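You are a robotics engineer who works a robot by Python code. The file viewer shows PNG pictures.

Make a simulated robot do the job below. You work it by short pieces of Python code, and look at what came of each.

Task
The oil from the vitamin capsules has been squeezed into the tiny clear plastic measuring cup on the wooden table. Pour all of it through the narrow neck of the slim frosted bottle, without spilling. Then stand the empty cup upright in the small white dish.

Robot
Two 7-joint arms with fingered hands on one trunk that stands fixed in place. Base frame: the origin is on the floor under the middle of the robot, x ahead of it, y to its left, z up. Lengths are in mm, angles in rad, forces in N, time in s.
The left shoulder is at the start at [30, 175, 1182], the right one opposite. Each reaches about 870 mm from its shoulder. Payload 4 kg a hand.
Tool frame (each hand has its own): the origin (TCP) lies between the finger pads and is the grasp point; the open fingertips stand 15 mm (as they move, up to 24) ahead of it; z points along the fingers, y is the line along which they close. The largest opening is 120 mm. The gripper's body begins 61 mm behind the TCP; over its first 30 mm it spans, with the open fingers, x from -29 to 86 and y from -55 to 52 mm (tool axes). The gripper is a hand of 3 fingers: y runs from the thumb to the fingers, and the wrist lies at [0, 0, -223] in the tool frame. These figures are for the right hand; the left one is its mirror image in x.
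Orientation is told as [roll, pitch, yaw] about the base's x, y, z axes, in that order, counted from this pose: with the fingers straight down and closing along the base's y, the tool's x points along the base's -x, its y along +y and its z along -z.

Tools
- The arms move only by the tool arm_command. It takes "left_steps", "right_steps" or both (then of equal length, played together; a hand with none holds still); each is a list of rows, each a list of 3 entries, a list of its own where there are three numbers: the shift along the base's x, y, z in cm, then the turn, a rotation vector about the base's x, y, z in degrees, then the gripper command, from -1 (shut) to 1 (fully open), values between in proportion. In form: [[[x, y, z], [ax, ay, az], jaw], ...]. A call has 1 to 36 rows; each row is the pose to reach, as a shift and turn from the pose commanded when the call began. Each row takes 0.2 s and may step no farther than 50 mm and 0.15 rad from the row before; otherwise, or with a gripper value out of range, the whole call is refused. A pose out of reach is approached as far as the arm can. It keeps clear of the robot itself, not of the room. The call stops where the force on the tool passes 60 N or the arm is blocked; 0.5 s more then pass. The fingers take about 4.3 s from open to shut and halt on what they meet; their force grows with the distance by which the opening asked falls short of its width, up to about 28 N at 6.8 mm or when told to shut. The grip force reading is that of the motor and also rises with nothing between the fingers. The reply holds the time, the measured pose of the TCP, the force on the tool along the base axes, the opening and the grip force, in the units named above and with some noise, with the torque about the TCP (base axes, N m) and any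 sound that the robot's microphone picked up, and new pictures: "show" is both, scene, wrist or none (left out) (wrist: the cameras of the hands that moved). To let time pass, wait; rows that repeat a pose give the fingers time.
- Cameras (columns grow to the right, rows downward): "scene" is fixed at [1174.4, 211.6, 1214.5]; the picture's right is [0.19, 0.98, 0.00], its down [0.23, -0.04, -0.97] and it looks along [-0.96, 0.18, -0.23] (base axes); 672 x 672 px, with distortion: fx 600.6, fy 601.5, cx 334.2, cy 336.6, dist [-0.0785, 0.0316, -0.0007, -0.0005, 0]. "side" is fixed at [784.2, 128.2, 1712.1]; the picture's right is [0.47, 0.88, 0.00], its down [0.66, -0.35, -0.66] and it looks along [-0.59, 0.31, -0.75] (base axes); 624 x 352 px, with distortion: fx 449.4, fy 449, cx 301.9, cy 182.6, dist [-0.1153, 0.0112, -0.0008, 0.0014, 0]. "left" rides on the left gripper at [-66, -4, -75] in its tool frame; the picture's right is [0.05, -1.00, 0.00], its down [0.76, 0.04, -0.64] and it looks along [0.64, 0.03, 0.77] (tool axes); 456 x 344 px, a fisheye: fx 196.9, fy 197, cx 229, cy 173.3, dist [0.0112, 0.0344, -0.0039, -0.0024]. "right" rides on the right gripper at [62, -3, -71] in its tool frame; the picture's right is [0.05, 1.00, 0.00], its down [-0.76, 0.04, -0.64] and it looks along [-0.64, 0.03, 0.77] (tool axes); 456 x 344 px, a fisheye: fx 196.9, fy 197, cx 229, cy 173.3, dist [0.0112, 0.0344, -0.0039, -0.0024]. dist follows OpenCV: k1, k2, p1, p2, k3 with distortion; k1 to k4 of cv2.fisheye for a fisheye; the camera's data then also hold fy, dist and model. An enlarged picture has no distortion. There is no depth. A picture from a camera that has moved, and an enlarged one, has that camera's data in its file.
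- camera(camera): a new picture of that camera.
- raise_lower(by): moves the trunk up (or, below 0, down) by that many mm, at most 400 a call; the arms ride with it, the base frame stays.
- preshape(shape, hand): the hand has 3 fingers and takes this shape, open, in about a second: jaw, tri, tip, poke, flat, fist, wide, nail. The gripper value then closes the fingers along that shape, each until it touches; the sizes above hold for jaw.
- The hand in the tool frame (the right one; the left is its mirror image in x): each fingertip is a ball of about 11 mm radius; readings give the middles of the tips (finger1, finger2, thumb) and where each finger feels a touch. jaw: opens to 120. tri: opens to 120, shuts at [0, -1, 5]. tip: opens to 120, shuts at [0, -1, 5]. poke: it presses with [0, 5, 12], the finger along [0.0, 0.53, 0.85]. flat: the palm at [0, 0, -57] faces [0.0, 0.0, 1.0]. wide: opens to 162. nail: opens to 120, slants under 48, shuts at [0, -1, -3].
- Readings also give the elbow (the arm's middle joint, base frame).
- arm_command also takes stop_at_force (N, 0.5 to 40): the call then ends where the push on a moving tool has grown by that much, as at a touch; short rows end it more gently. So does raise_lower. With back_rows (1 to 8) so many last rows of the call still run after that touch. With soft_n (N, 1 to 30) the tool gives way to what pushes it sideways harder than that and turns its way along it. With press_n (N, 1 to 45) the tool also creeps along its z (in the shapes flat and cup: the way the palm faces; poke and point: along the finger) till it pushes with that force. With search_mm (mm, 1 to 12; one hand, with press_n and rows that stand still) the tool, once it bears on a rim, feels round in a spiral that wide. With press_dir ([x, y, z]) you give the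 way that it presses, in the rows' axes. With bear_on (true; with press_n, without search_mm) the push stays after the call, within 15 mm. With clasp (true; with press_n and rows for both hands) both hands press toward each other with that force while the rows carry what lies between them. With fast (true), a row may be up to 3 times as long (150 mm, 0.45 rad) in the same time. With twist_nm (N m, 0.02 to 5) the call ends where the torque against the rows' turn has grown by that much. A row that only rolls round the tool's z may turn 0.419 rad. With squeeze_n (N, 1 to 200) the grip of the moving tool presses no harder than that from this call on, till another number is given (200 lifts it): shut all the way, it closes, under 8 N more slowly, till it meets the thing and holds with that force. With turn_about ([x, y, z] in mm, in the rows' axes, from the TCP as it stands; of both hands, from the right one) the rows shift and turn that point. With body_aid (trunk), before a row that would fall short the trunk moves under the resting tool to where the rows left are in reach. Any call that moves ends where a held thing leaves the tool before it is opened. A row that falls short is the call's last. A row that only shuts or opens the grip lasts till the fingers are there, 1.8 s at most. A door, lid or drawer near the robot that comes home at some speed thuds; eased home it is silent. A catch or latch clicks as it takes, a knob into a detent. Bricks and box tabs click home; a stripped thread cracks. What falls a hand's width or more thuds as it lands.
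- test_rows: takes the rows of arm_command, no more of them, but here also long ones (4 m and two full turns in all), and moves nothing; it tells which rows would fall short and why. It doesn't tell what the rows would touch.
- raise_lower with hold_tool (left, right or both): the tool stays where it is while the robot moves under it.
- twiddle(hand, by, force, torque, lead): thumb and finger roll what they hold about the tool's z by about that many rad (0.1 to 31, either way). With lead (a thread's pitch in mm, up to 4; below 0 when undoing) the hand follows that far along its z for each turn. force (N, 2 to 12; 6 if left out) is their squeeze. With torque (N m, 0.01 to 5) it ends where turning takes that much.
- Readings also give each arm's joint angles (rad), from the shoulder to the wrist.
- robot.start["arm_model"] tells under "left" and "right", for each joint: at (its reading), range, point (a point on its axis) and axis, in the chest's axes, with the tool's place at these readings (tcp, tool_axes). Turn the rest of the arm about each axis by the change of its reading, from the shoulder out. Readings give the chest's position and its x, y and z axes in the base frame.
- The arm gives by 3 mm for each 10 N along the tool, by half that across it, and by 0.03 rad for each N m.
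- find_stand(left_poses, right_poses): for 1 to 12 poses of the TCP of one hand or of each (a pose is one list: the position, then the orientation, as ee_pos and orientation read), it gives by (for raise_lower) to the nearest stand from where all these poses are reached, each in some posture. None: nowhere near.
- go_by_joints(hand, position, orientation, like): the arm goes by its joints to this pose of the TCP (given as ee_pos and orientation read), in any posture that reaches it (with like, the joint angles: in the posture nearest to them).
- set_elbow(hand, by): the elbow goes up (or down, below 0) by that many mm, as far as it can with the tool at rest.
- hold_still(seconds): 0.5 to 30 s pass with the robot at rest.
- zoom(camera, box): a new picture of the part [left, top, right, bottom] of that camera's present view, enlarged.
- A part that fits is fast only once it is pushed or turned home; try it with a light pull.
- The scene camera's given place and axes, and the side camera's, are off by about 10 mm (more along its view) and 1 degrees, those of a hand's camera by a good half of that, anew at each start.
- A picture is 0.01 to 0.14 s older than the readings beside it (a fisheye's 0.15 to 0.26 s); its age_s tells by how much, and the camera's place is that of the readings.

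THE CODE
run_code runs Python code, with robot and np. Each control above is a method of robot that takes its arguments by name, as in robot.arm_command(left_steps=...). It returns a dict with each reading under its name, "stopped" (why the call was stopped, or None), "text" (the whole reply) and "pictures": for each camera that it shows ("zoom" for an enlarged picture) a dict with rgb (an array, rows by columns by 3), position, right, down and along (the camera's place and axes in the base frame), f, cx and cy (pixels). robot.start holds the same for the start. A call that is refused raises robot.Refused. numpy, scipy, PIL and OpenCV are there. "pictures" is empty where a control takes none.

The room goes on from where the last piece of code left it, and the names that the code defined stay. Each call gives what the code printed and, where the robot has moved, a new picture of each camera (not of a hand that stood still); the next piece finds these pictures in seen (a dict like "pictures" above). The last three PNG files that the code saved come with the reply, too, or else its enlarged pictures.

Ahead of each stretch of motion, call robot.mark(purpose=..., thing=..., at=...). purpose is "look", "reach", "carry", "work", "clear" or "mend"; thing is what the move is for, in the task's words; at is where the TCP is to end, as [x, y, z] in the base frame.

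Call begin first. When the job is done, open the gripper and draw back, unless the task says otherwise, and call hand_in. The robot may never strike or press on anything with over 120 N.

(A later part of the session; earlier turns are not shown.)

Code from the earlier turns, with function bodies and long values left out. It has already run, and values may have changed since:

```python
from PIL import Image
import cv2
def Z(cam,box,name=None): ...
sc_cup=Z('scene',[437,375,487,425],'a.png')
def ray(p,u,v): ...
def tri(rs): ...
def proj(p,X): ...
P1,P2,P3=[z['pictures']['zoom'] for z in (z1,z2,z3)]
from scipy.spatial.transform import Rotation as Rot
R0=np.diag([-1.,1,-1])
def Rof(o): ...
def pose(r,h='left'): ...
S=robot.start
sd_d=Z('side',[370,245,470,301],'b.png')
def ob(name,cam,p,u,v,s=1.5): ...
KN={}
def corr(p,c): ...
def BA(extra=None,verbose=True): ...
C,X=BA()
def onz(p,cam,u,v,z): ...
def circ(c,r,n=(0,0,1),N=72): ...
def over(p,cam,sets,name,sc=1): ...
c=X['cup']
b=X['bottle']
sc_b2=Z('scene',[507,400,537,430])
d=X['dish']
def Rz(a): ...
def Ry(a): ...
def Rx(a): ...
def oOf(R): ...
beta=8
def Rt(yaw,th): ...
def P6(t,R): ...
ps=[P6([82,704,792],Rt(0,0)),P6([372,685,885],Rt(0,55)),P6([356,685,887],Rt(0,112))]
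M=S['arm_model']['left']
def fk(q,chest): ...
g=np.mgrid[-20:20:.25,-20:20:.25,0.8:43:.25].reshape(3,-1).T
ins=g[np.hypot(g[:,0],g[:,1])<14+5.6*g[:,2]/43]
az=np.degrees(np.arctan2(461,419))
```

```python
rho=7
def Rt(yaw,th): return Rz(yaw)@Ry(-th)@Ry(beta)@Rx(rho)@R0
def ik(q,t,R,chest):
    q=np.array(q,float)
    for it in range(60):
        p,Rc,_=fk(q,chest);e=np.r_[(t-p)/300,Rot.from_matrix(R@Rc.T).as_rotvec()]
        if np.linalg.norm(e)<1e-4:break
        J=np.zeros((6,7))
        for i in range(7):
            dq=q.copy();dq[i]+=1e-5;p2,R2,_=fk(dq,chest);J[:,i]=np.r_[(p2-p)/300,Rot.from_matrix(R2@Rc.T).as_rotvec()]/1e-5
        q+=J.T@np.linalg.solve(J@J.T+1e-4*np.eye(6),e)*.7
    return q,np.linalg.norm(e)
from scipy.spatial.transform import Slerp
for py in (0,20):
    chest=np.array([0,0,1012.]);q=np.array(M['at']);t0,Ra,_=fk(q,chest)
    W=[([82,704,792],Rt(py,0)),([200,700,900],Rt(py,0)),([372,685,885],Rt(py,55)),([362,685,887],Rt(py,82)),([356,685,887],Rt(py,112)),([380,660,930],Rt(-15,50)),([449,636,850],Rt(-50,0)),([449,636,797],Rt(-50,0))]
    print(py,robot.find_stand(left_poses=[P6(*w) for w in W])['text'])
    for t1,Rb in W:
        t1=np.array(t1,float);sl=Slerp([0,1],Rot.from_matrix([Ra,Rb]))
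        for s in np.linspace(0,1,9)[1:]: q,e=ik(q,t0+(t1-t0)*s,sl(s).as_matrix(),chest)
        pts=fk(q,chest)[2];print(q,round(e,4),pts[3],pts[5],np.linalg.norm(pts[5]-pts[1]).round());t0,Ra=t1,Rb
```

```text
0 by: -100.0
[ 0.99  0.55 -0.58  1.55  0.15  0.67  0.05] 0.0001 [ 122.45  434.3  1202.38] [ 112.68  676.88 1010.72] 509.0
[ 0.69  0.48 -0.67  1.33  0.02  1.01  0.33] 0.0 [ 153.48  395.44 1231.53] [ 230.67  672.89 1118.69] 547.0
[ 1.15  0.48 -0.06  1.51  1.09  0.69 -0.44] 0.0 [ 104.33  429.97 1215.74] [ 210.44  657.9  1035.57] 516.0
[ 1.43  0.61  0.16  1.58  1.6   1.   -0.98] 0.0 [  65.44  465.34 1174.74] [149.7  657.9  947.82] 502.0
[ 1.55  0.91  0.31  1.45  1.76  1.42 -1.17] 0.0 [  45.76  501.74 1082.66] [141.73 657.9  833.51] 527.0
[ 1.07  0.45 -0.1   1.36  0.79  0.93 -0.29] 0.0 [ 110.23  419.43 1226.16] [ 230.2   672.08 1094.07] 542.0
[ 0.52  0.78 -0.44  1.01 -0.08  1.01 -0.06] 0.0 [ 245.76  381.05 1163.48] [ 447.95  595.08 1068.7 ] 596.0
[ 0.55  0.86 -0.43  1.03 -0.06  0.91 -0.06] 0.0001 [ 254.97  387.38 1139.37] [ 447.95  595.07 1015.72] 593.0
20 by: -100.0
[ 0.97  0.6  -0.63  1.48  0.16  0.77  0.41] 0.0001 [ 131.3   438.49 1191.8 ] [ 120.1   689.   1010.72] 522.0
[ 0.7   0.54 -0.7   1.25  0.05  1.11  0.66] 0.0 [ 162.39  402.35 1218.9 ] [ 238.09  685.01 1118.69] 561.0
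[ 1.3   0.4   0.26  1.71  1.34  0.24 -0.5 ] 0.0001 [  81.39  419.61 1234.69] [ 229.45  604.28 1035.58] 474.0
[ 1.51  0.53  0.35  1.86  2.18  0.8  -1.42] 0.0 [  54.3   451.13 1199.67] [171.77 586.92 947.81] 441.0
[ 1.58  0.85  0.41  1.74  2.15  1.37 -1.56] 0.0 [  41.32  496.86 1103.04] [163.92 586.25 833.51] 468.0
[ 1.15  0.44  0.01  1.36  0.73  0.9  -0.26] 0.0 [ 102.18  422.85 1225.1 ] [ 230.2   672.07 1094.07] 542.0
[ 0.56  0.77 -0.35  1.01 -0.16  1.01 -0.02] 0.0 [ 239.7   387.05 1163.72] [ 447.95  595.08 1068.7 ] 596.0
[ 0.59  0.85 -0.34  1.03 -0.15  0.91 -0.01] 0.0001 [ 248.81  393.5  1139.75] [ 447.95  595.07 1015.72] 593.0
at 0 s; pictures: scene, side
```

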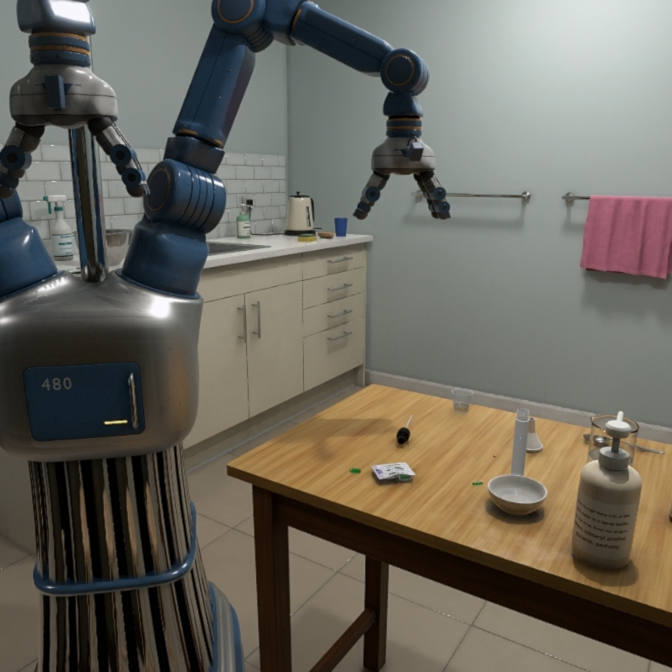

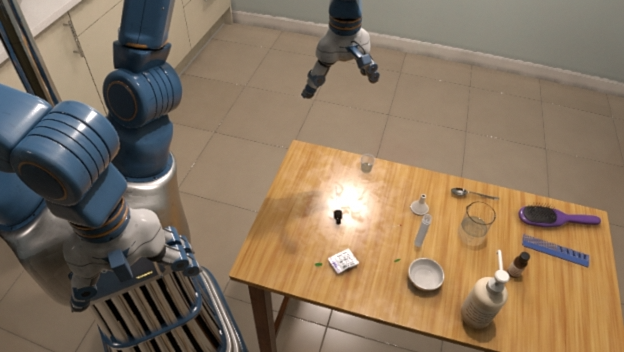

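```python
pre=np.array([84.,702.,852.])
robot.mark(purpose='reach',thing='tiny clear plastic measuring cup',at=pre.tolist())
r=robot.raise_lower(by=-140);print(r['text'])
CT,CR=pose(r)
def ease(s): return s*s*(3-2*s)
def rows_of(poses,jaws):
    return [[((t-CT)/10).tolist(),np.degrees(Rot.from_matrix(R@CR.T).as_rotvec()).tolist(),float(j)] for (t,R),j in zip(poses,jaws)]
def line(t1,R1,n,t0=None,Ra=None,e=ease):
    t0=CT if t0 is None else t0;Ra=CR if Ra is None else Ra
    sl=Slerp([0,1],Rot.from_matrix([Ra,R1]))
    return [(t0+(np.array(t1)-t0)*e(s),sl(e(s)).as_matrix()) for s in np.linspace(0,1,n+1)[1:]]
def run(poses,jaws,**kw):
    global CT,CR,r
    if np.isscalar(jaws): jaws=[jaws]*len(poses)
    r=robot.arm_command(left_steps=rows_of(poses,jaws),**kw)
    if r['stopped']: CT,CR=pose(r)
    else: CT,CR=poses[-1]
    print('\n'.join(l for l in r['text'].split('\n') if not l.startswith('right')))
    t,R=pose(r);print('err',t-CT,np.degrees(Rot.from_matrix(R@CR.T).as_rotvec()))
    return r
def bez(P,s):
    P=[np.array(p,float) for p in P]
    while len(P)>1:P=[a+(b-a)*s for a,b in zip(P,P[1:])]
    return P[0]
n=14
ln=line(pre,Rt(0,0),n)
poses=[(bez([CT,pre+[5,-10,90],pre],ease((i+1)/n)),ln[i][1]) for i in range(n)]
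print(robot.test_rows(left_steps=rows_of(poses,[0]*n))['text'])
r=run(poses,np.maximum(np.linspace(.9,-.35,n),-0.05))
```

```text
clock: 2.3
left_ee_pos: [152.2, 541.6, 1022.0]
left_orientation: [0.001, 0.0, 0.0]
left_contact_force: [-0.4, 0.8, -0.1]
left_ft_torque: [0.01, 0.05, 0.0]
left_opening: 119.9
left_gripper_force: 0.0
left_shape: jaw
left_fingertips: [[-15.5, 70.4, 4.9], [15.1, 71.2, 3.9], [0.7, -72.1, 2.7]]
left_joint angles: [0.578, -0.15, -0.504, 1.876, -0.262, 1.094, 0.567]
left_elbow: [3.3, 294.7, 1352.6]
right_ee_pos: [442.3, 68.2, 1069.4]
right_orientation: [0.002, 0.0, -0.002]
right_contact_force: [-0.2, -0.8, -0.5]
right_ft_torque: [0.0, 0.0, 0.0]
right_opening: 120.0
right_gripper_force: 0.0
right_shape: jaw
right_fingertips: [[15.5, 69.9, 5.4], [-15.1, 70.4, 4.8], [0.4, -72.2, 2.6]]
right_joint angles: [-0.546, 0.634, 0.166, 1.377, -0.372, 1.384, -0.764]
right_elbow: [219.9, -146.4, 1315.2]
trunk travel left (down, up): [-103.0, 437.0]
chest position: [0.5, -1.0, 1042.5]
chest axes: [[1.0, 0.0, -0.0002], [0.0, 1.0, 0.0], [0.0002, 0.0, 1.0]]
every row is in reach
left fingertips at the last pose, as now bent (base frame): [[99.0, 774.0, 853.0], [69.0, 774.0, 857.0], [82.0, 632.0, 840.0]]
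clock: 5.5
left_ee_pos: [83.3, 702.8, 851.4]
left_orientation: [0.118, 0.136, 0.002]
left_contact_force: [-0.2, 0.0, -0.4]
left_ft_torque: [-0.01, -0.01, 0.02]
left_opening: 56.2
left_gripper_force: 0.0
left_shape: jaw
left_fingertips: [[-15.3, 38.8, 4.6], [15.1, 38.7, 4.6], [0.9, -39.8, 3.3]]
left_joint angles: [0.944, 0.499, -0.637, 1.543, 0.152, 0.731, 0.045]
left_elbow: [122.8, 421.2, 1247.0]
left joints allow a turn about the tool's z of: [3.491, -3.491]
trunk travel left (down, up): [-103.0, 437.0]
chest position: [0.5, -0.9, 1042.4]
chest axes: [[1.0, 0.0, -0.0003], [0.0, 1.0, -0.0001], [0.0003, 0.0001, 1.0]]
err [-0.7  0.8 -0.6] [-0.24 -0.21  0.15]
at 5 s; pictures: scene, right, left, side
```

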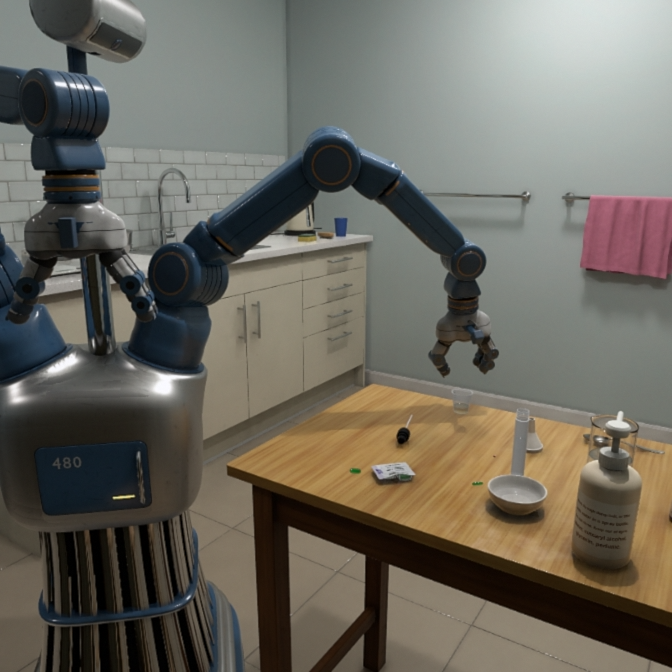

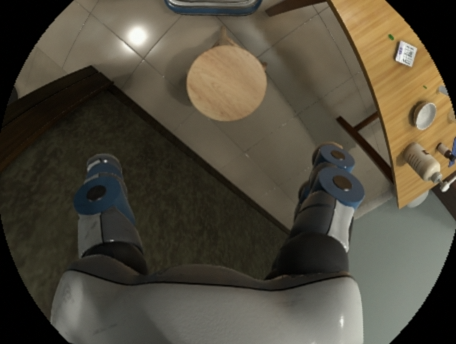

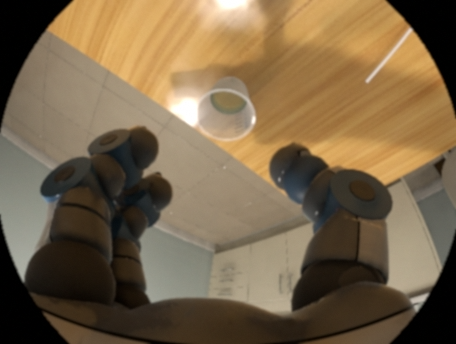

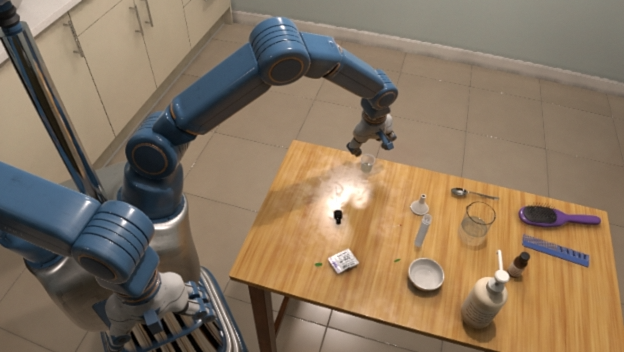

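```python
def tipsW(r):
    t,R=pose(r);return np.array(r['left_fingertips'])@R.T+t
def balls(p,cam,tips,rad=11):
    o=corr(p,C[cam])['position'];return np.vstack([circ(x,rad,(x-o)/np.linalg.norm(x-o),24) for x in tips])
r_pre=r
a1=Z('scene',[415,320,515,420]);a2=Z('side',[320,120,420,176]);a3=Z('left',[100,50,340,250])
c=X['cup']
for p,cam,nm,sc in ((a1,'scene','a.png',1.5),(a2,'side','b.png',2),(a3,'left','c.png',2)):
    over(p,cam,[circ(c,21.7,N=40),circ(c-[0,0,43],14.5,N=30),balls(p,cam,tipsW(r)),X['tip']],nm,sc)
    print(proj(corr(p,C[cam]),tipsW(r)),proj(corr(p,C[cam]),[c,X['cupb'],X['tip']]))
```

```text
[[463.49 318.45]
 [421.32 277.21]
 [197.03 335.48]] [[315.03 482.25]
 [307.77 612.76]
 [-21.17 630.98]]
[[401.98 157.21]
 [365.08 109.06]
 [230.49 198.57]] [[295.45 247.25]
 [284.74 310.62]
 [ 99.47 411.37]]
[[107.06 247.44]
 [135.96 312.55]
 [344.82 278.08]] [[244.71 199.2 ]
 [252.74 158.85]
 [502.99 116.48]]
at 5 s; pictures: a.png, b.png, c.png
```

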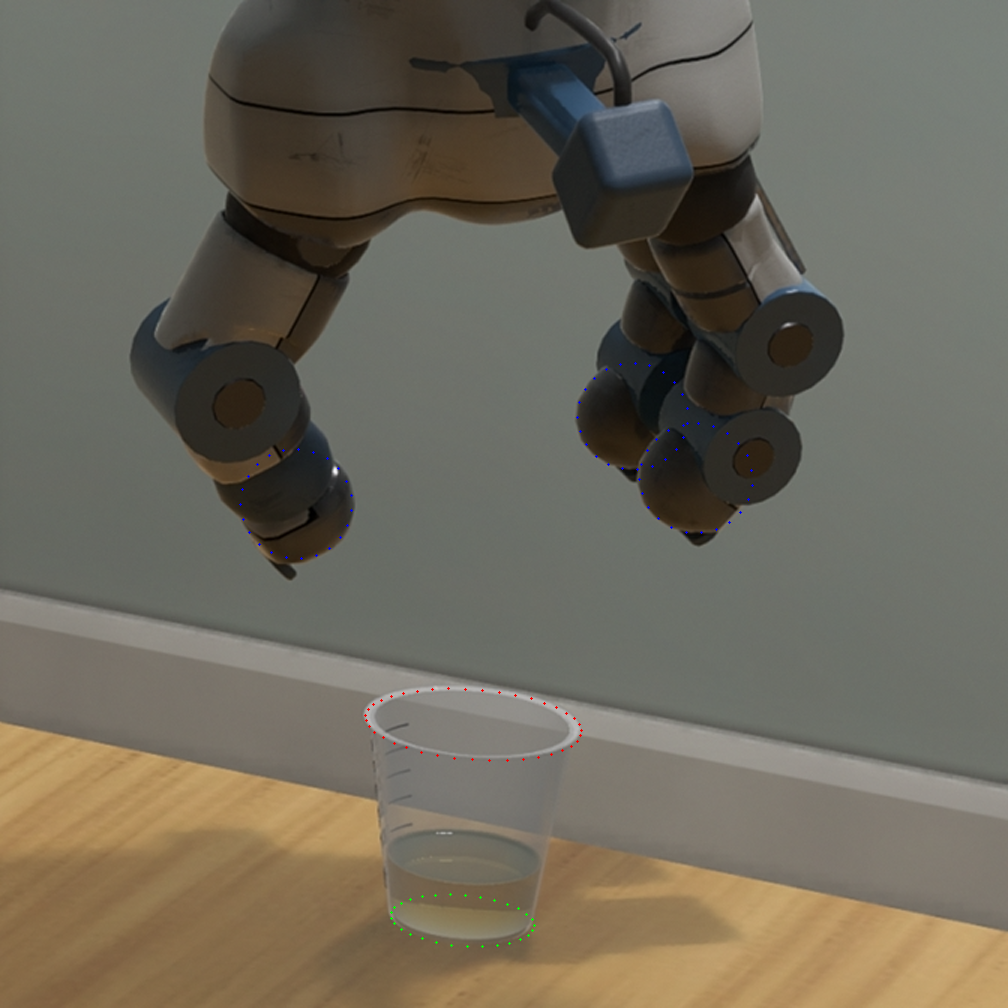

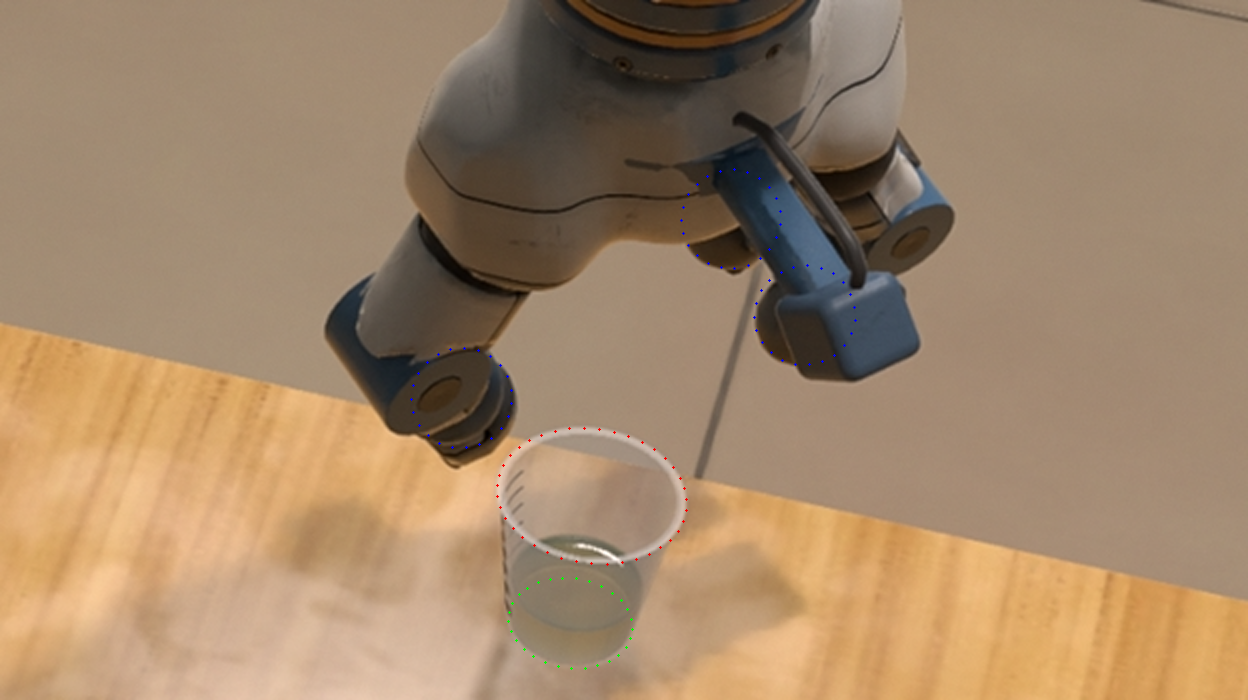

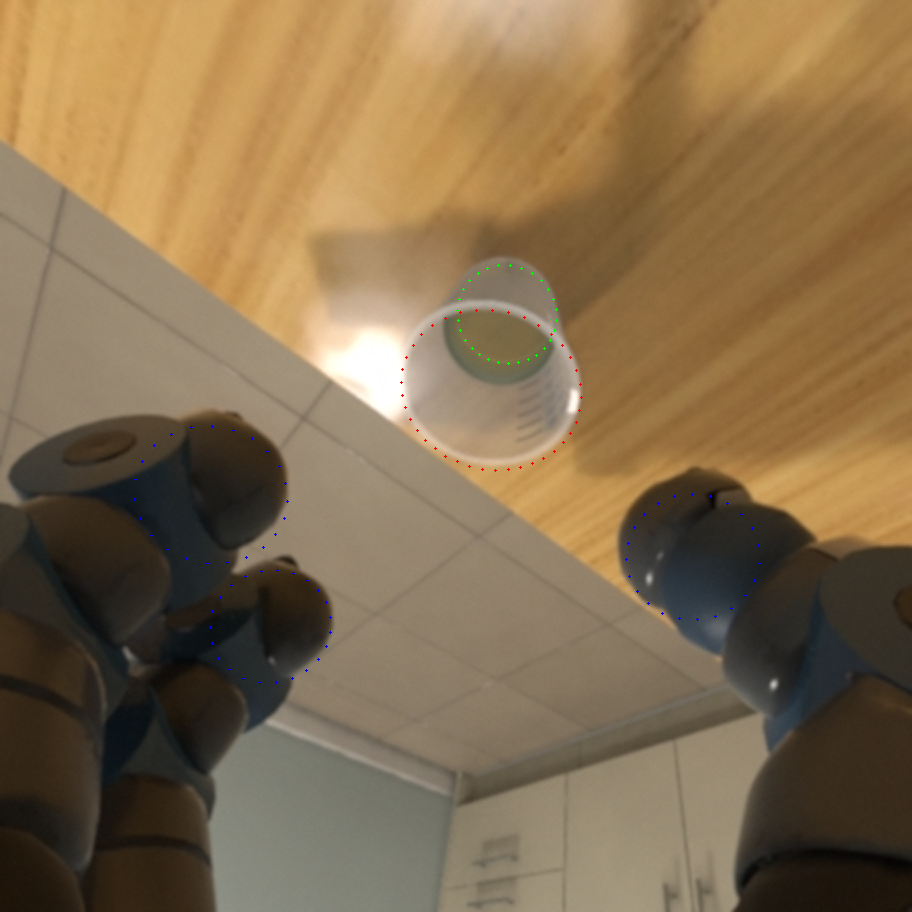

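```python
tw=tipsW(r)
for i,n in enumerate(['pf1','pf2','pt']):KN[n]=tw[i]
ob('pf1','scene',a1,462.5,318.5,3);ob('pf2','scene',a1,420,278,3);ob('pt','scene',a1,198,337,4)
ob('pf1','side',a2,403,158,2);ob('pf2','side',a2,366,110,2)
ob('pf1','left',a3,106,241,2);ob('pf2','left',a3,136.5,307.5,2);ob('pt','left',a3,343,270,3)
ob('cup','left',a3,244.5,194.8,1);ob('cupb','left',a3,251.7,155,1.5)
C,X=BA()
c=X['cup']
over(a3,'left',[circ(c,21.7,N=40),circ(c-[0,0,43],14.5,N=30),balls(a3,'left',tipsW(r)),X['tip']],'c.png',2)
```

```text
scene [ 3.94  2.54 13.5  -1.07  0.79  0.26]
side [-2.01  3.84  3.9  -0.34 -0.21 -0.68]
left [5.37 3.09 4.78 0.31 0.84 0.25]
right [  4.3    1.17 -20.15  -0.09   0.79   0.28]
bottle [358.98 685.11 861.9 ] [1.31 1.54 1.08]
bottleb [359.13 684.91 750.06] [1.37 1.66 1.45]
c1 [-129.71  572.19  750.67] [3.   1.8  1.07]
c2 [225.7  221.46 750.7 ] [2.67 1.35 1.31]
cap1 [376.79 606.79 752.96] [1.34 1.54 1.13]
cap2 [297.73 428.04 754.82] [1.83 1.09 1.14]
cup [ 80.95 704.71 793.69] [1.05 0.67 0.9 ]
cupb [ 80.77 704.85 750.69] [1.12 0.74 1.08]
dish [448.76 635.61 777.7 ] [1.82 2.12 1.68]
funnel [269.81 755.5  805.93] [1.16 1.26 1.03]
pin [291.29 677.33 752.34] [1.18 1.25 1.06]
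tip [104.19 589.43 763.2 ] [1.91 1.17 1.53]
[('rf', 'scene', 2.0)] 16.486037968007274
at 5 s; pictures: c.png
```

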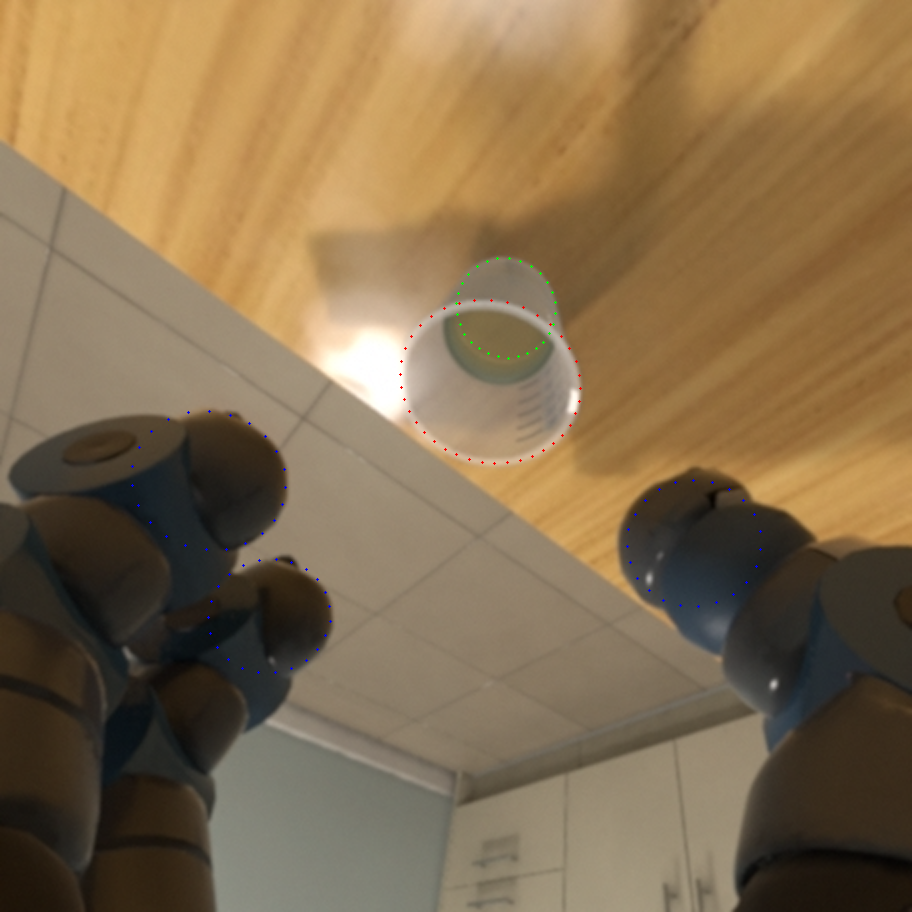

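```python
rho=5
g=np.array([81.8,702.4,787.6])
robot.mark(purpose='reach',thing='tiny clear plastic measuring cup',at=g.tolist())
r=run(line(g,Rt(0,0),8),[-.05]*4+[-.08,-.12,-.16,-.2])
print(tipsW(r)-X['cupb'])
if not r['stopped'] and np.linalg.norm(r['left_contact_force'])<3:
    r=run([(CT,CR)],-1,squeeze_n=5)
    print(tipsW(r)-X['cupb'])
a1=Z('scene',[425,360,505,440]);a2=Z('side',[327,138,407,183]);a3=Z('left',[140,80,320,240])
for p,cam,nm,sc in ((a1,'scene','a.png',1.5),(a2,'side','b.png',2),(a3,'left','c.png',2)):
    over(p,cam,[circ(c,21.7,N=40),circ(c-[0,0,43],14.5,N=30),balls(p,cam,tipsW(r))],nm,sc)
```

```text
clock: 7.5
left_ee_pos: [82.7, 703.4, 787.0]
left_orientation: [0.091, 0.143, -0.003]
left_contact_force: [0.5, 0.6, 0.5]
left_ft_torque: [0.01, 0.02, -0.01]
left_opening: 46.8
left_gripper_force: 0.1
left_shape: jaw
left_fingertips: [[-15.4, 34.0, 4.8], [14.5, 34.0, 4.9], [-0.2, -33.8, 3.6]]
left_joint angles: [1.021, 0.641, -0.576, 1.508, 0.215, 0.658, 0.016]
left_elbow: [130.7, 447.9, 1207.7]
left joints allow a turn about the tool's z of: [3.665, -3.491]
trunk travel left (down, up): [-103.0, 437.0]
chest position: [0.5, -0.8, 1042.4]
chest axes: [[1.0, 0.0, -0.0003], [0.0, 1.0, -0.0002], [0.0003, 0.0002, 1.0]]
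err [ 0.9  1.  -0.6] [ 0.21  0.19 -0.2 ]
[[ 17.03  32.8   32.44]
 [-12.58  32.9   36.6 ]
 [  1.07 -34.78  29.69]]
clock: 8.8
left_ee_pos: [82.6, 703.3, 787.3]
left_orientation: [0.091, 0.143, -0.003]
left_contact_force: [-0.2, -0.5, -0.2]
left_mean force: [0.32, -0.11, 0.27]
left_ft_torque: [-0.01, 0.01, -0.01]
left_opening: 30.4
left_gripper_force: 3.6
left_shape: jaw
left_fingertips: [[-15.4, 25.1, 4.6], [15.8, 25.6, 5.0], [0.1, -27.9, 2.1]]
left_touch: [[-10.5, 16.4, 4.6], [11.3, 19.0, 3.4], [1.5, -17.6, 3.2]]
left_joint angles: [1.021, 0.639, -0.576, 1.508, 0.215, 0.658, 0.016]
left_elbow: [130.7, 447.9, 1207.7]
left joints allow a turn about the tool's z of: [3.665, -3.491]
trunk travel left (down, up): [-103.0, 437.0]
chest position: [0.5, -0.9, 1042.4]
chest axes: [[1.0, 0.0, -0.0003], [0.0, 1.0, -0.0001], [0.0003, 0.0001, 1.0]]
err [ 0.8  0.9 -0.3] [ 0.21  0.19 -0.2 ]
[[ 16.82  23.82  32.13]
 [-14.11  24.44  36.23]
 [  0.98 -29.14  32.04]]
at 9 s; pictures: scene, left, side, a.png, b.png, c.png
```

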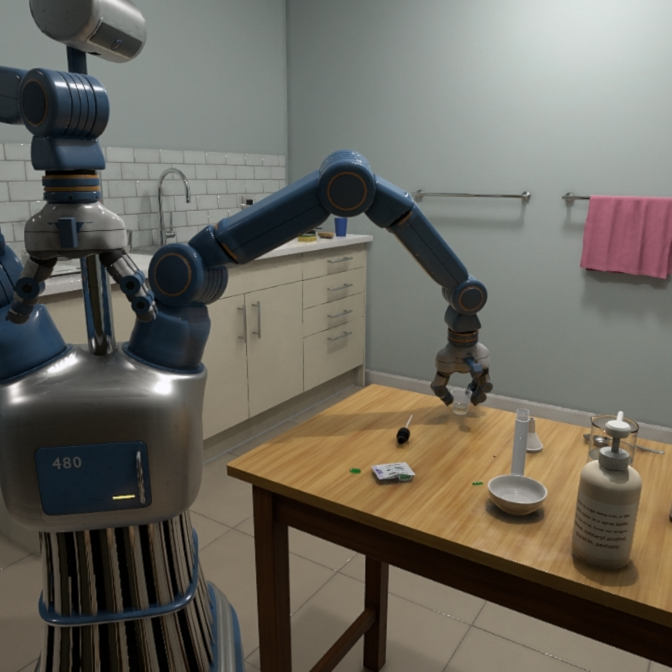

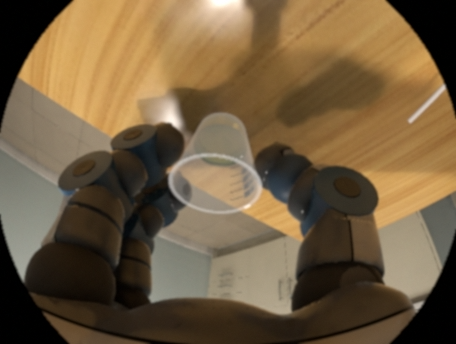

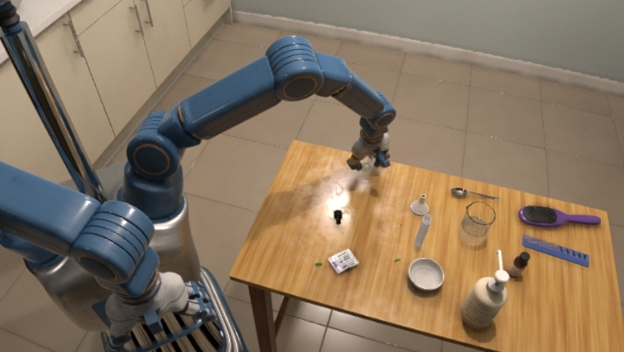

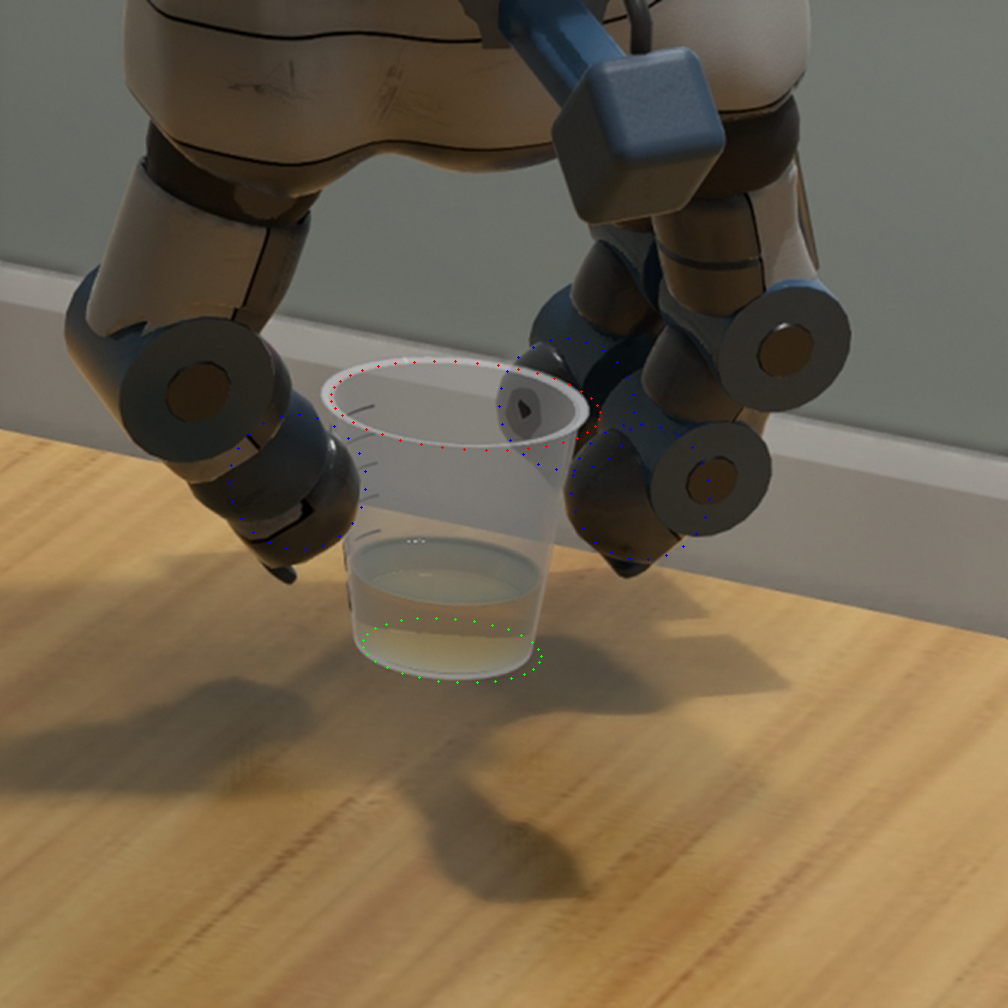

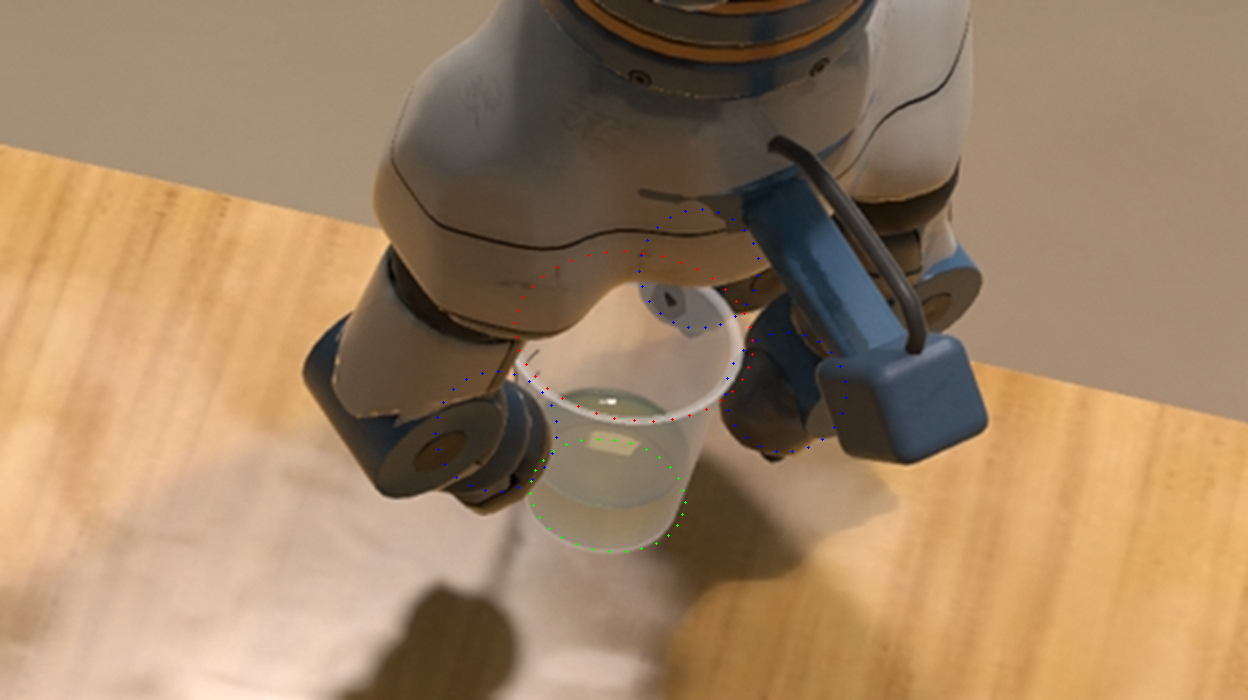

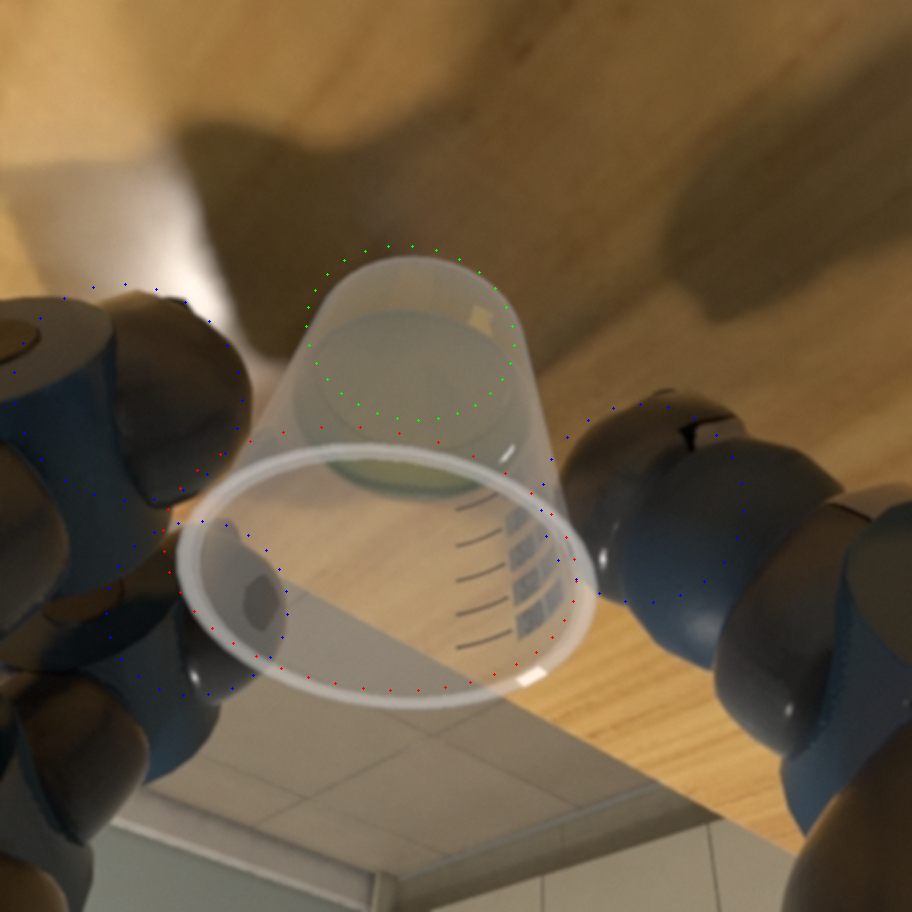

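```python
r_grasp=r;ga=(a1,a2,a3)
t,R=pose(r)
cupT=R.T@(np.array([81.3,703.2,794.])-t); axT=R.T@np.array([0,0,1.])
def lipOff(R,rad=21.7):
    n=R@axT; dn=np.array([0,0,-1.]);dn=dn-n*(dn@n);dn/=np.linalg.norm(dn)
    return R@cupT+rad*dn
b=X['bottle']
R1=Rt(0,40);t1=b+[1,0,42]-lipOff(R1)
n=26;poses=[]
for i in range(n):
    s=ease((i+1)/n)
    th=40*ease(np.clip(((i+1)/n-.35)/.65,0,1))
    poses.append((bez([CT,CT+[0,0,150],t1+[-130,5,30],t1],s),Rt(0,th)))
for t_,R_ in poses[1::2]: print(t_,t_+R_@(cupT-43*axT))
print(robot.test_rows(left_steps=rows_of(poses,[-1]*n))['text'])
robot.mark(purpose='carry',thing='tiny clear plastic measuring cup',at=t1.tolist())
r=run(poses,-1)
def cupW(r):
    t,R=pose(r);return t+R@cupT,R@axT
def look(r,b1,b2,b3):
    global a1,a2,a3
    a1=Z('scene',b1);a2=Z('side',b2);a3=Z('left',b3);draw(r)
def draw(r):
    cc,nn=cupW(r)
    for p,cam,nm,sc in ((a1,'scene','a.png',1.5),(a2,'side','b.png',2),(a3,'left','c.png',2)):
        over(p,cam,[circ(cc,21.7,nn,N=40),circ(cc-43*nn,14.5,nn,N=30),balls(p,cam,tipsW(r)),circ(X['bottle'],9.2,N=20),[X['pin'],X['funnel'],X['cap1']]],nm,sc)
look(r,[475,340,575,440],[385,170,485,226],[140,80,320,260])
```

```text
[ 81.94 702.39 795.06] [ 80.77 702.15 758.75]
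[ 83.82 702.26 814.55] [ 82.64 702.02 778.25]
[ 90.61 701.77 840.81] [ 89.43 701.54 804.5 ]
[105.39 700.74 868.42] [104.21 700.51 832.12]
[129.81 699.08 892.94] [128.84 698.85 856.63]
[163.47 696.87 911.49] [164.28 696.63 875.18]
[204.   694.32 922.94] [207.97 694.08 886.84]
[247.64 691.73 927.68] [255.62 691.49 892.24]
[290.12 689.37 927.19] [302.39 689.13 893.01]
[327.48 687.48 923.55] [343.74 687.24 891.07]
[356.59 686.14 918.89] [376.1  685.9  888.25]
[375.27 685.35 915.11] [396.93 685.12 885.95]
[381.87 685.1  913.63] [404.31 684.86 885.06]
every row is in reach
left fingertips at the last pose, as now bent (base frame): [[396.0, 711.0, 919.0], [370.0, 712.0, 902.0], [385.0, 658.0, 908.0]]
clock: 14.5
left_ee_pos: [381.4, 685.9, 913.7]
left_orientation: [0.088, -0.559, -0.001]
left_contact_force: [-0.1, 0.3, 0.3]
left_ft_torque: [-0.01, -0.03, 0.01]
left_opening: 30.4
left_gripper_force: 5.1
left_shape: jaw
left_fingertips: [[-15.4, 25.1, 4.6], [15.0, 26.4, 5.1], [0.1, -27.9, 2.1]]
left_touch: [[-10.1, 16.7, 2.4], [10.7, 19.5, 3.6], [1.0, -17.7, 1.3]]
left_joint angles: [0.901, 0.522, -0.281, 1.335, 0.675, 0.759, 0.023]
left_elbow: [144.3, 419.1, 1240.4]
left joints allow a turn about the tool's z of: [4.014, -3.142]
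trunk travel left (down, up): [-103.0, 437.0]
chest position: [0.5, -0.9, 1042.4]
chest axes: [[1.0, 0.0, -0.0003], [0.0, 1.0, -0.0001], [0.0003, 0.0001, 1.0]]
err [-0.47  0.8   0.07] [ 0.04 -0.03 -0.04]
at 15 s; pictures: scene, left, side, a.png, b.png, c.png
```

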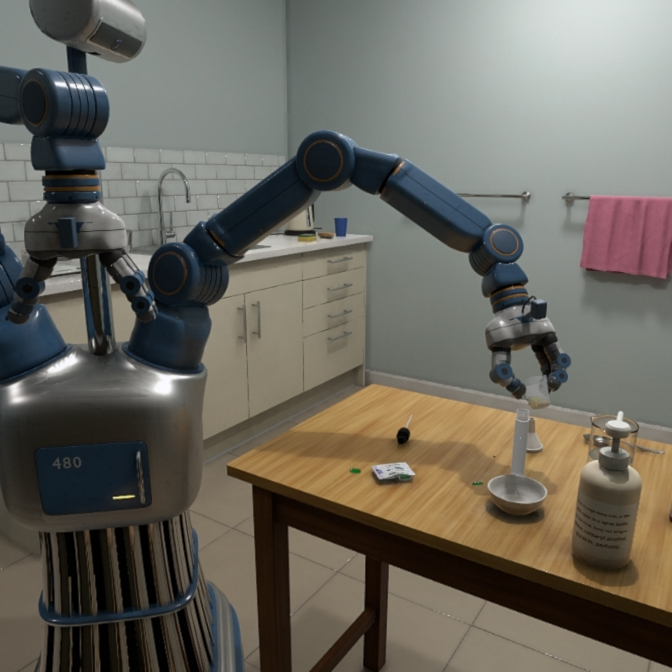

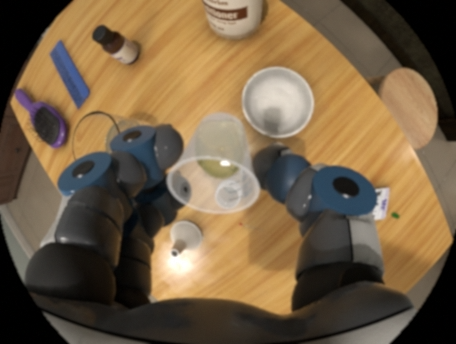

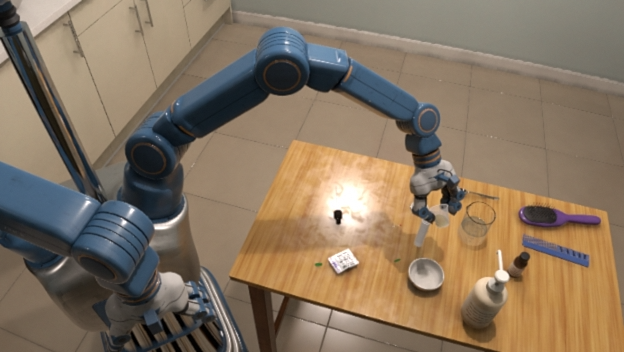

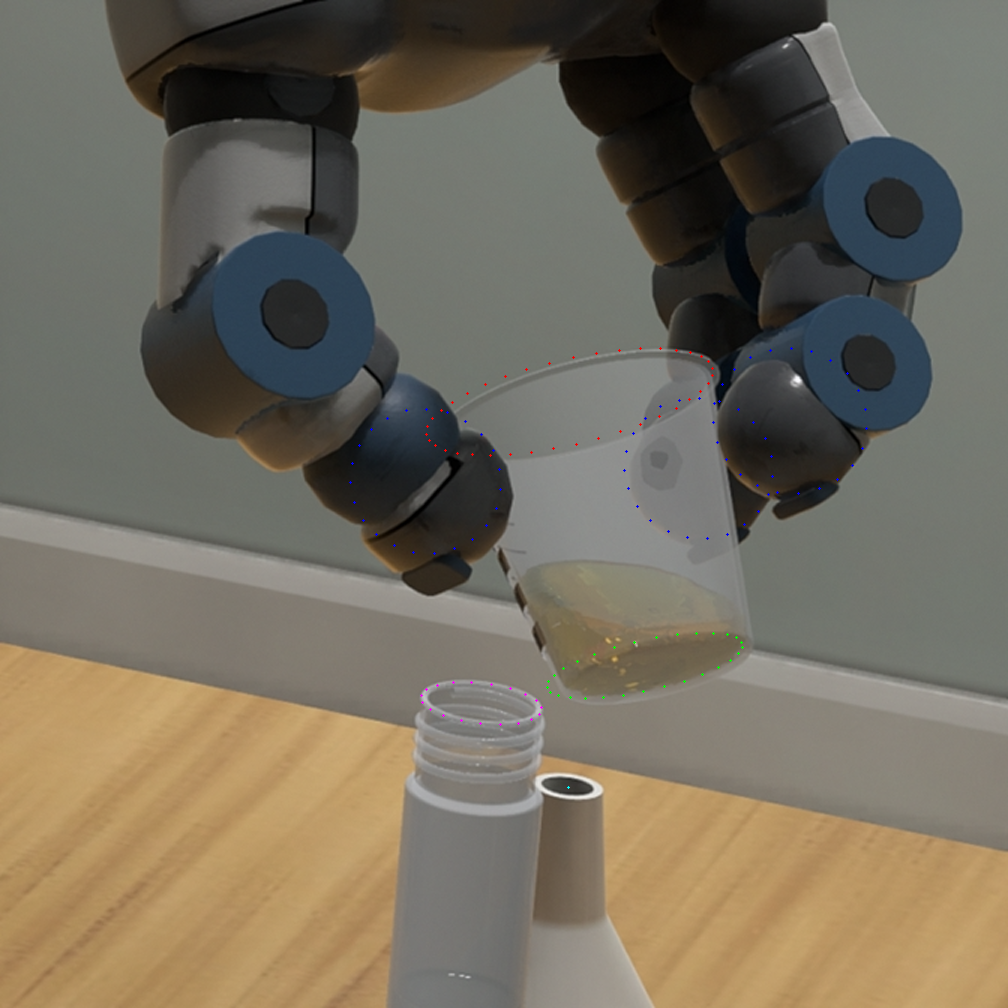

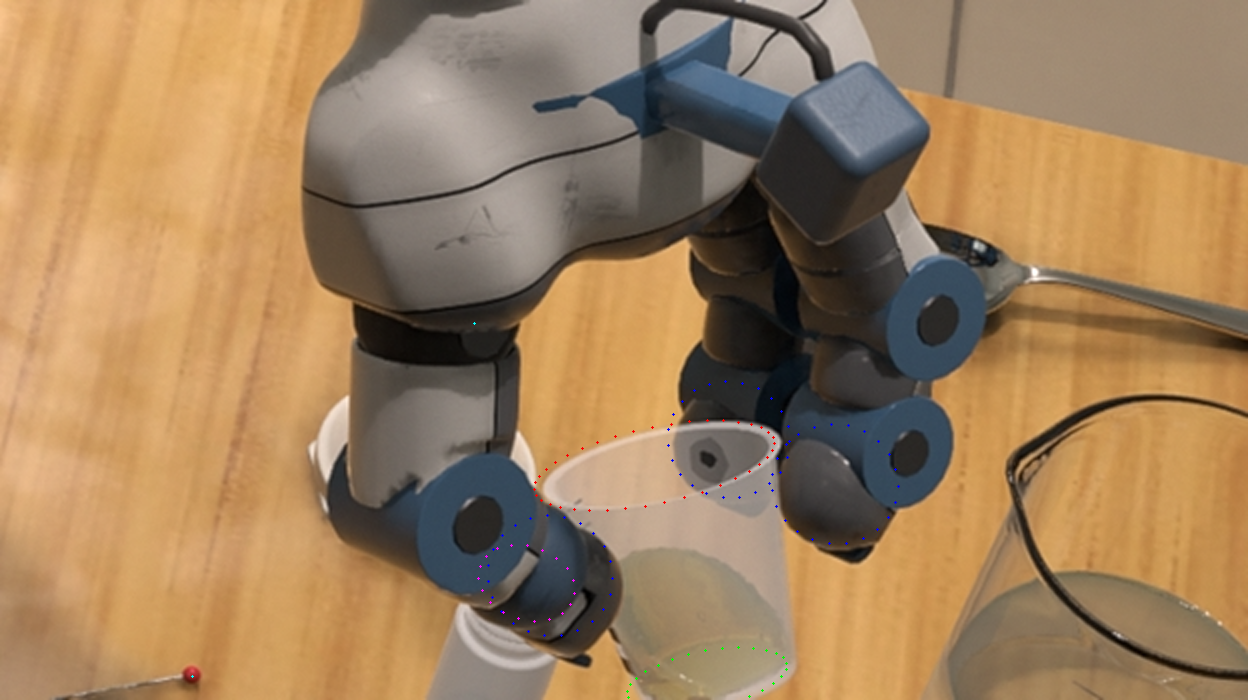

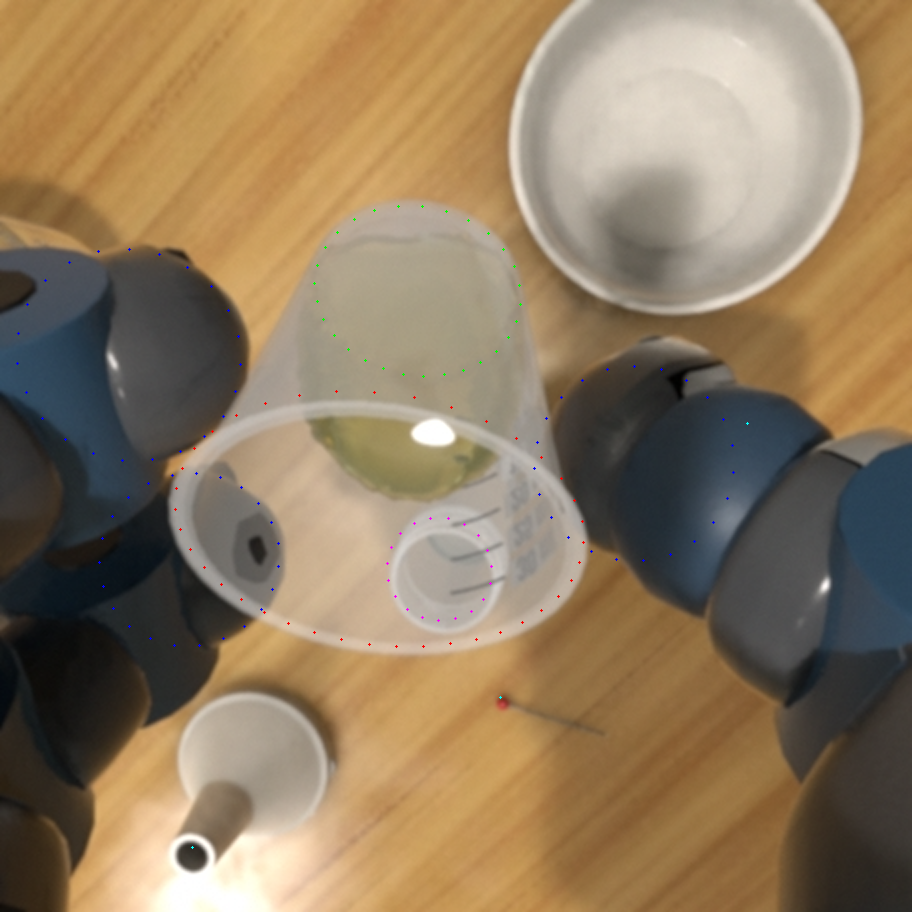

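```python
r40=r;o40=(a1,a2,a3)
e1=Z('scene',[505,368,561,424]);e2=Z('side',[404,197,474,236]);e3=Z('left',[160,105,275,220])
for p,nm,sc in ((e1,'a.png',1.5),(e2,'b.png',2),(e3,'c.png',2)):
    Image.fromarray(cv2.resize(p['rgb'],None,fx=sc,fy=sc,interpolation=cv2.INTER_CUBIC)).save(nm)
```

```text
at 15 s; pictures: a.png, b.png, c.png
```

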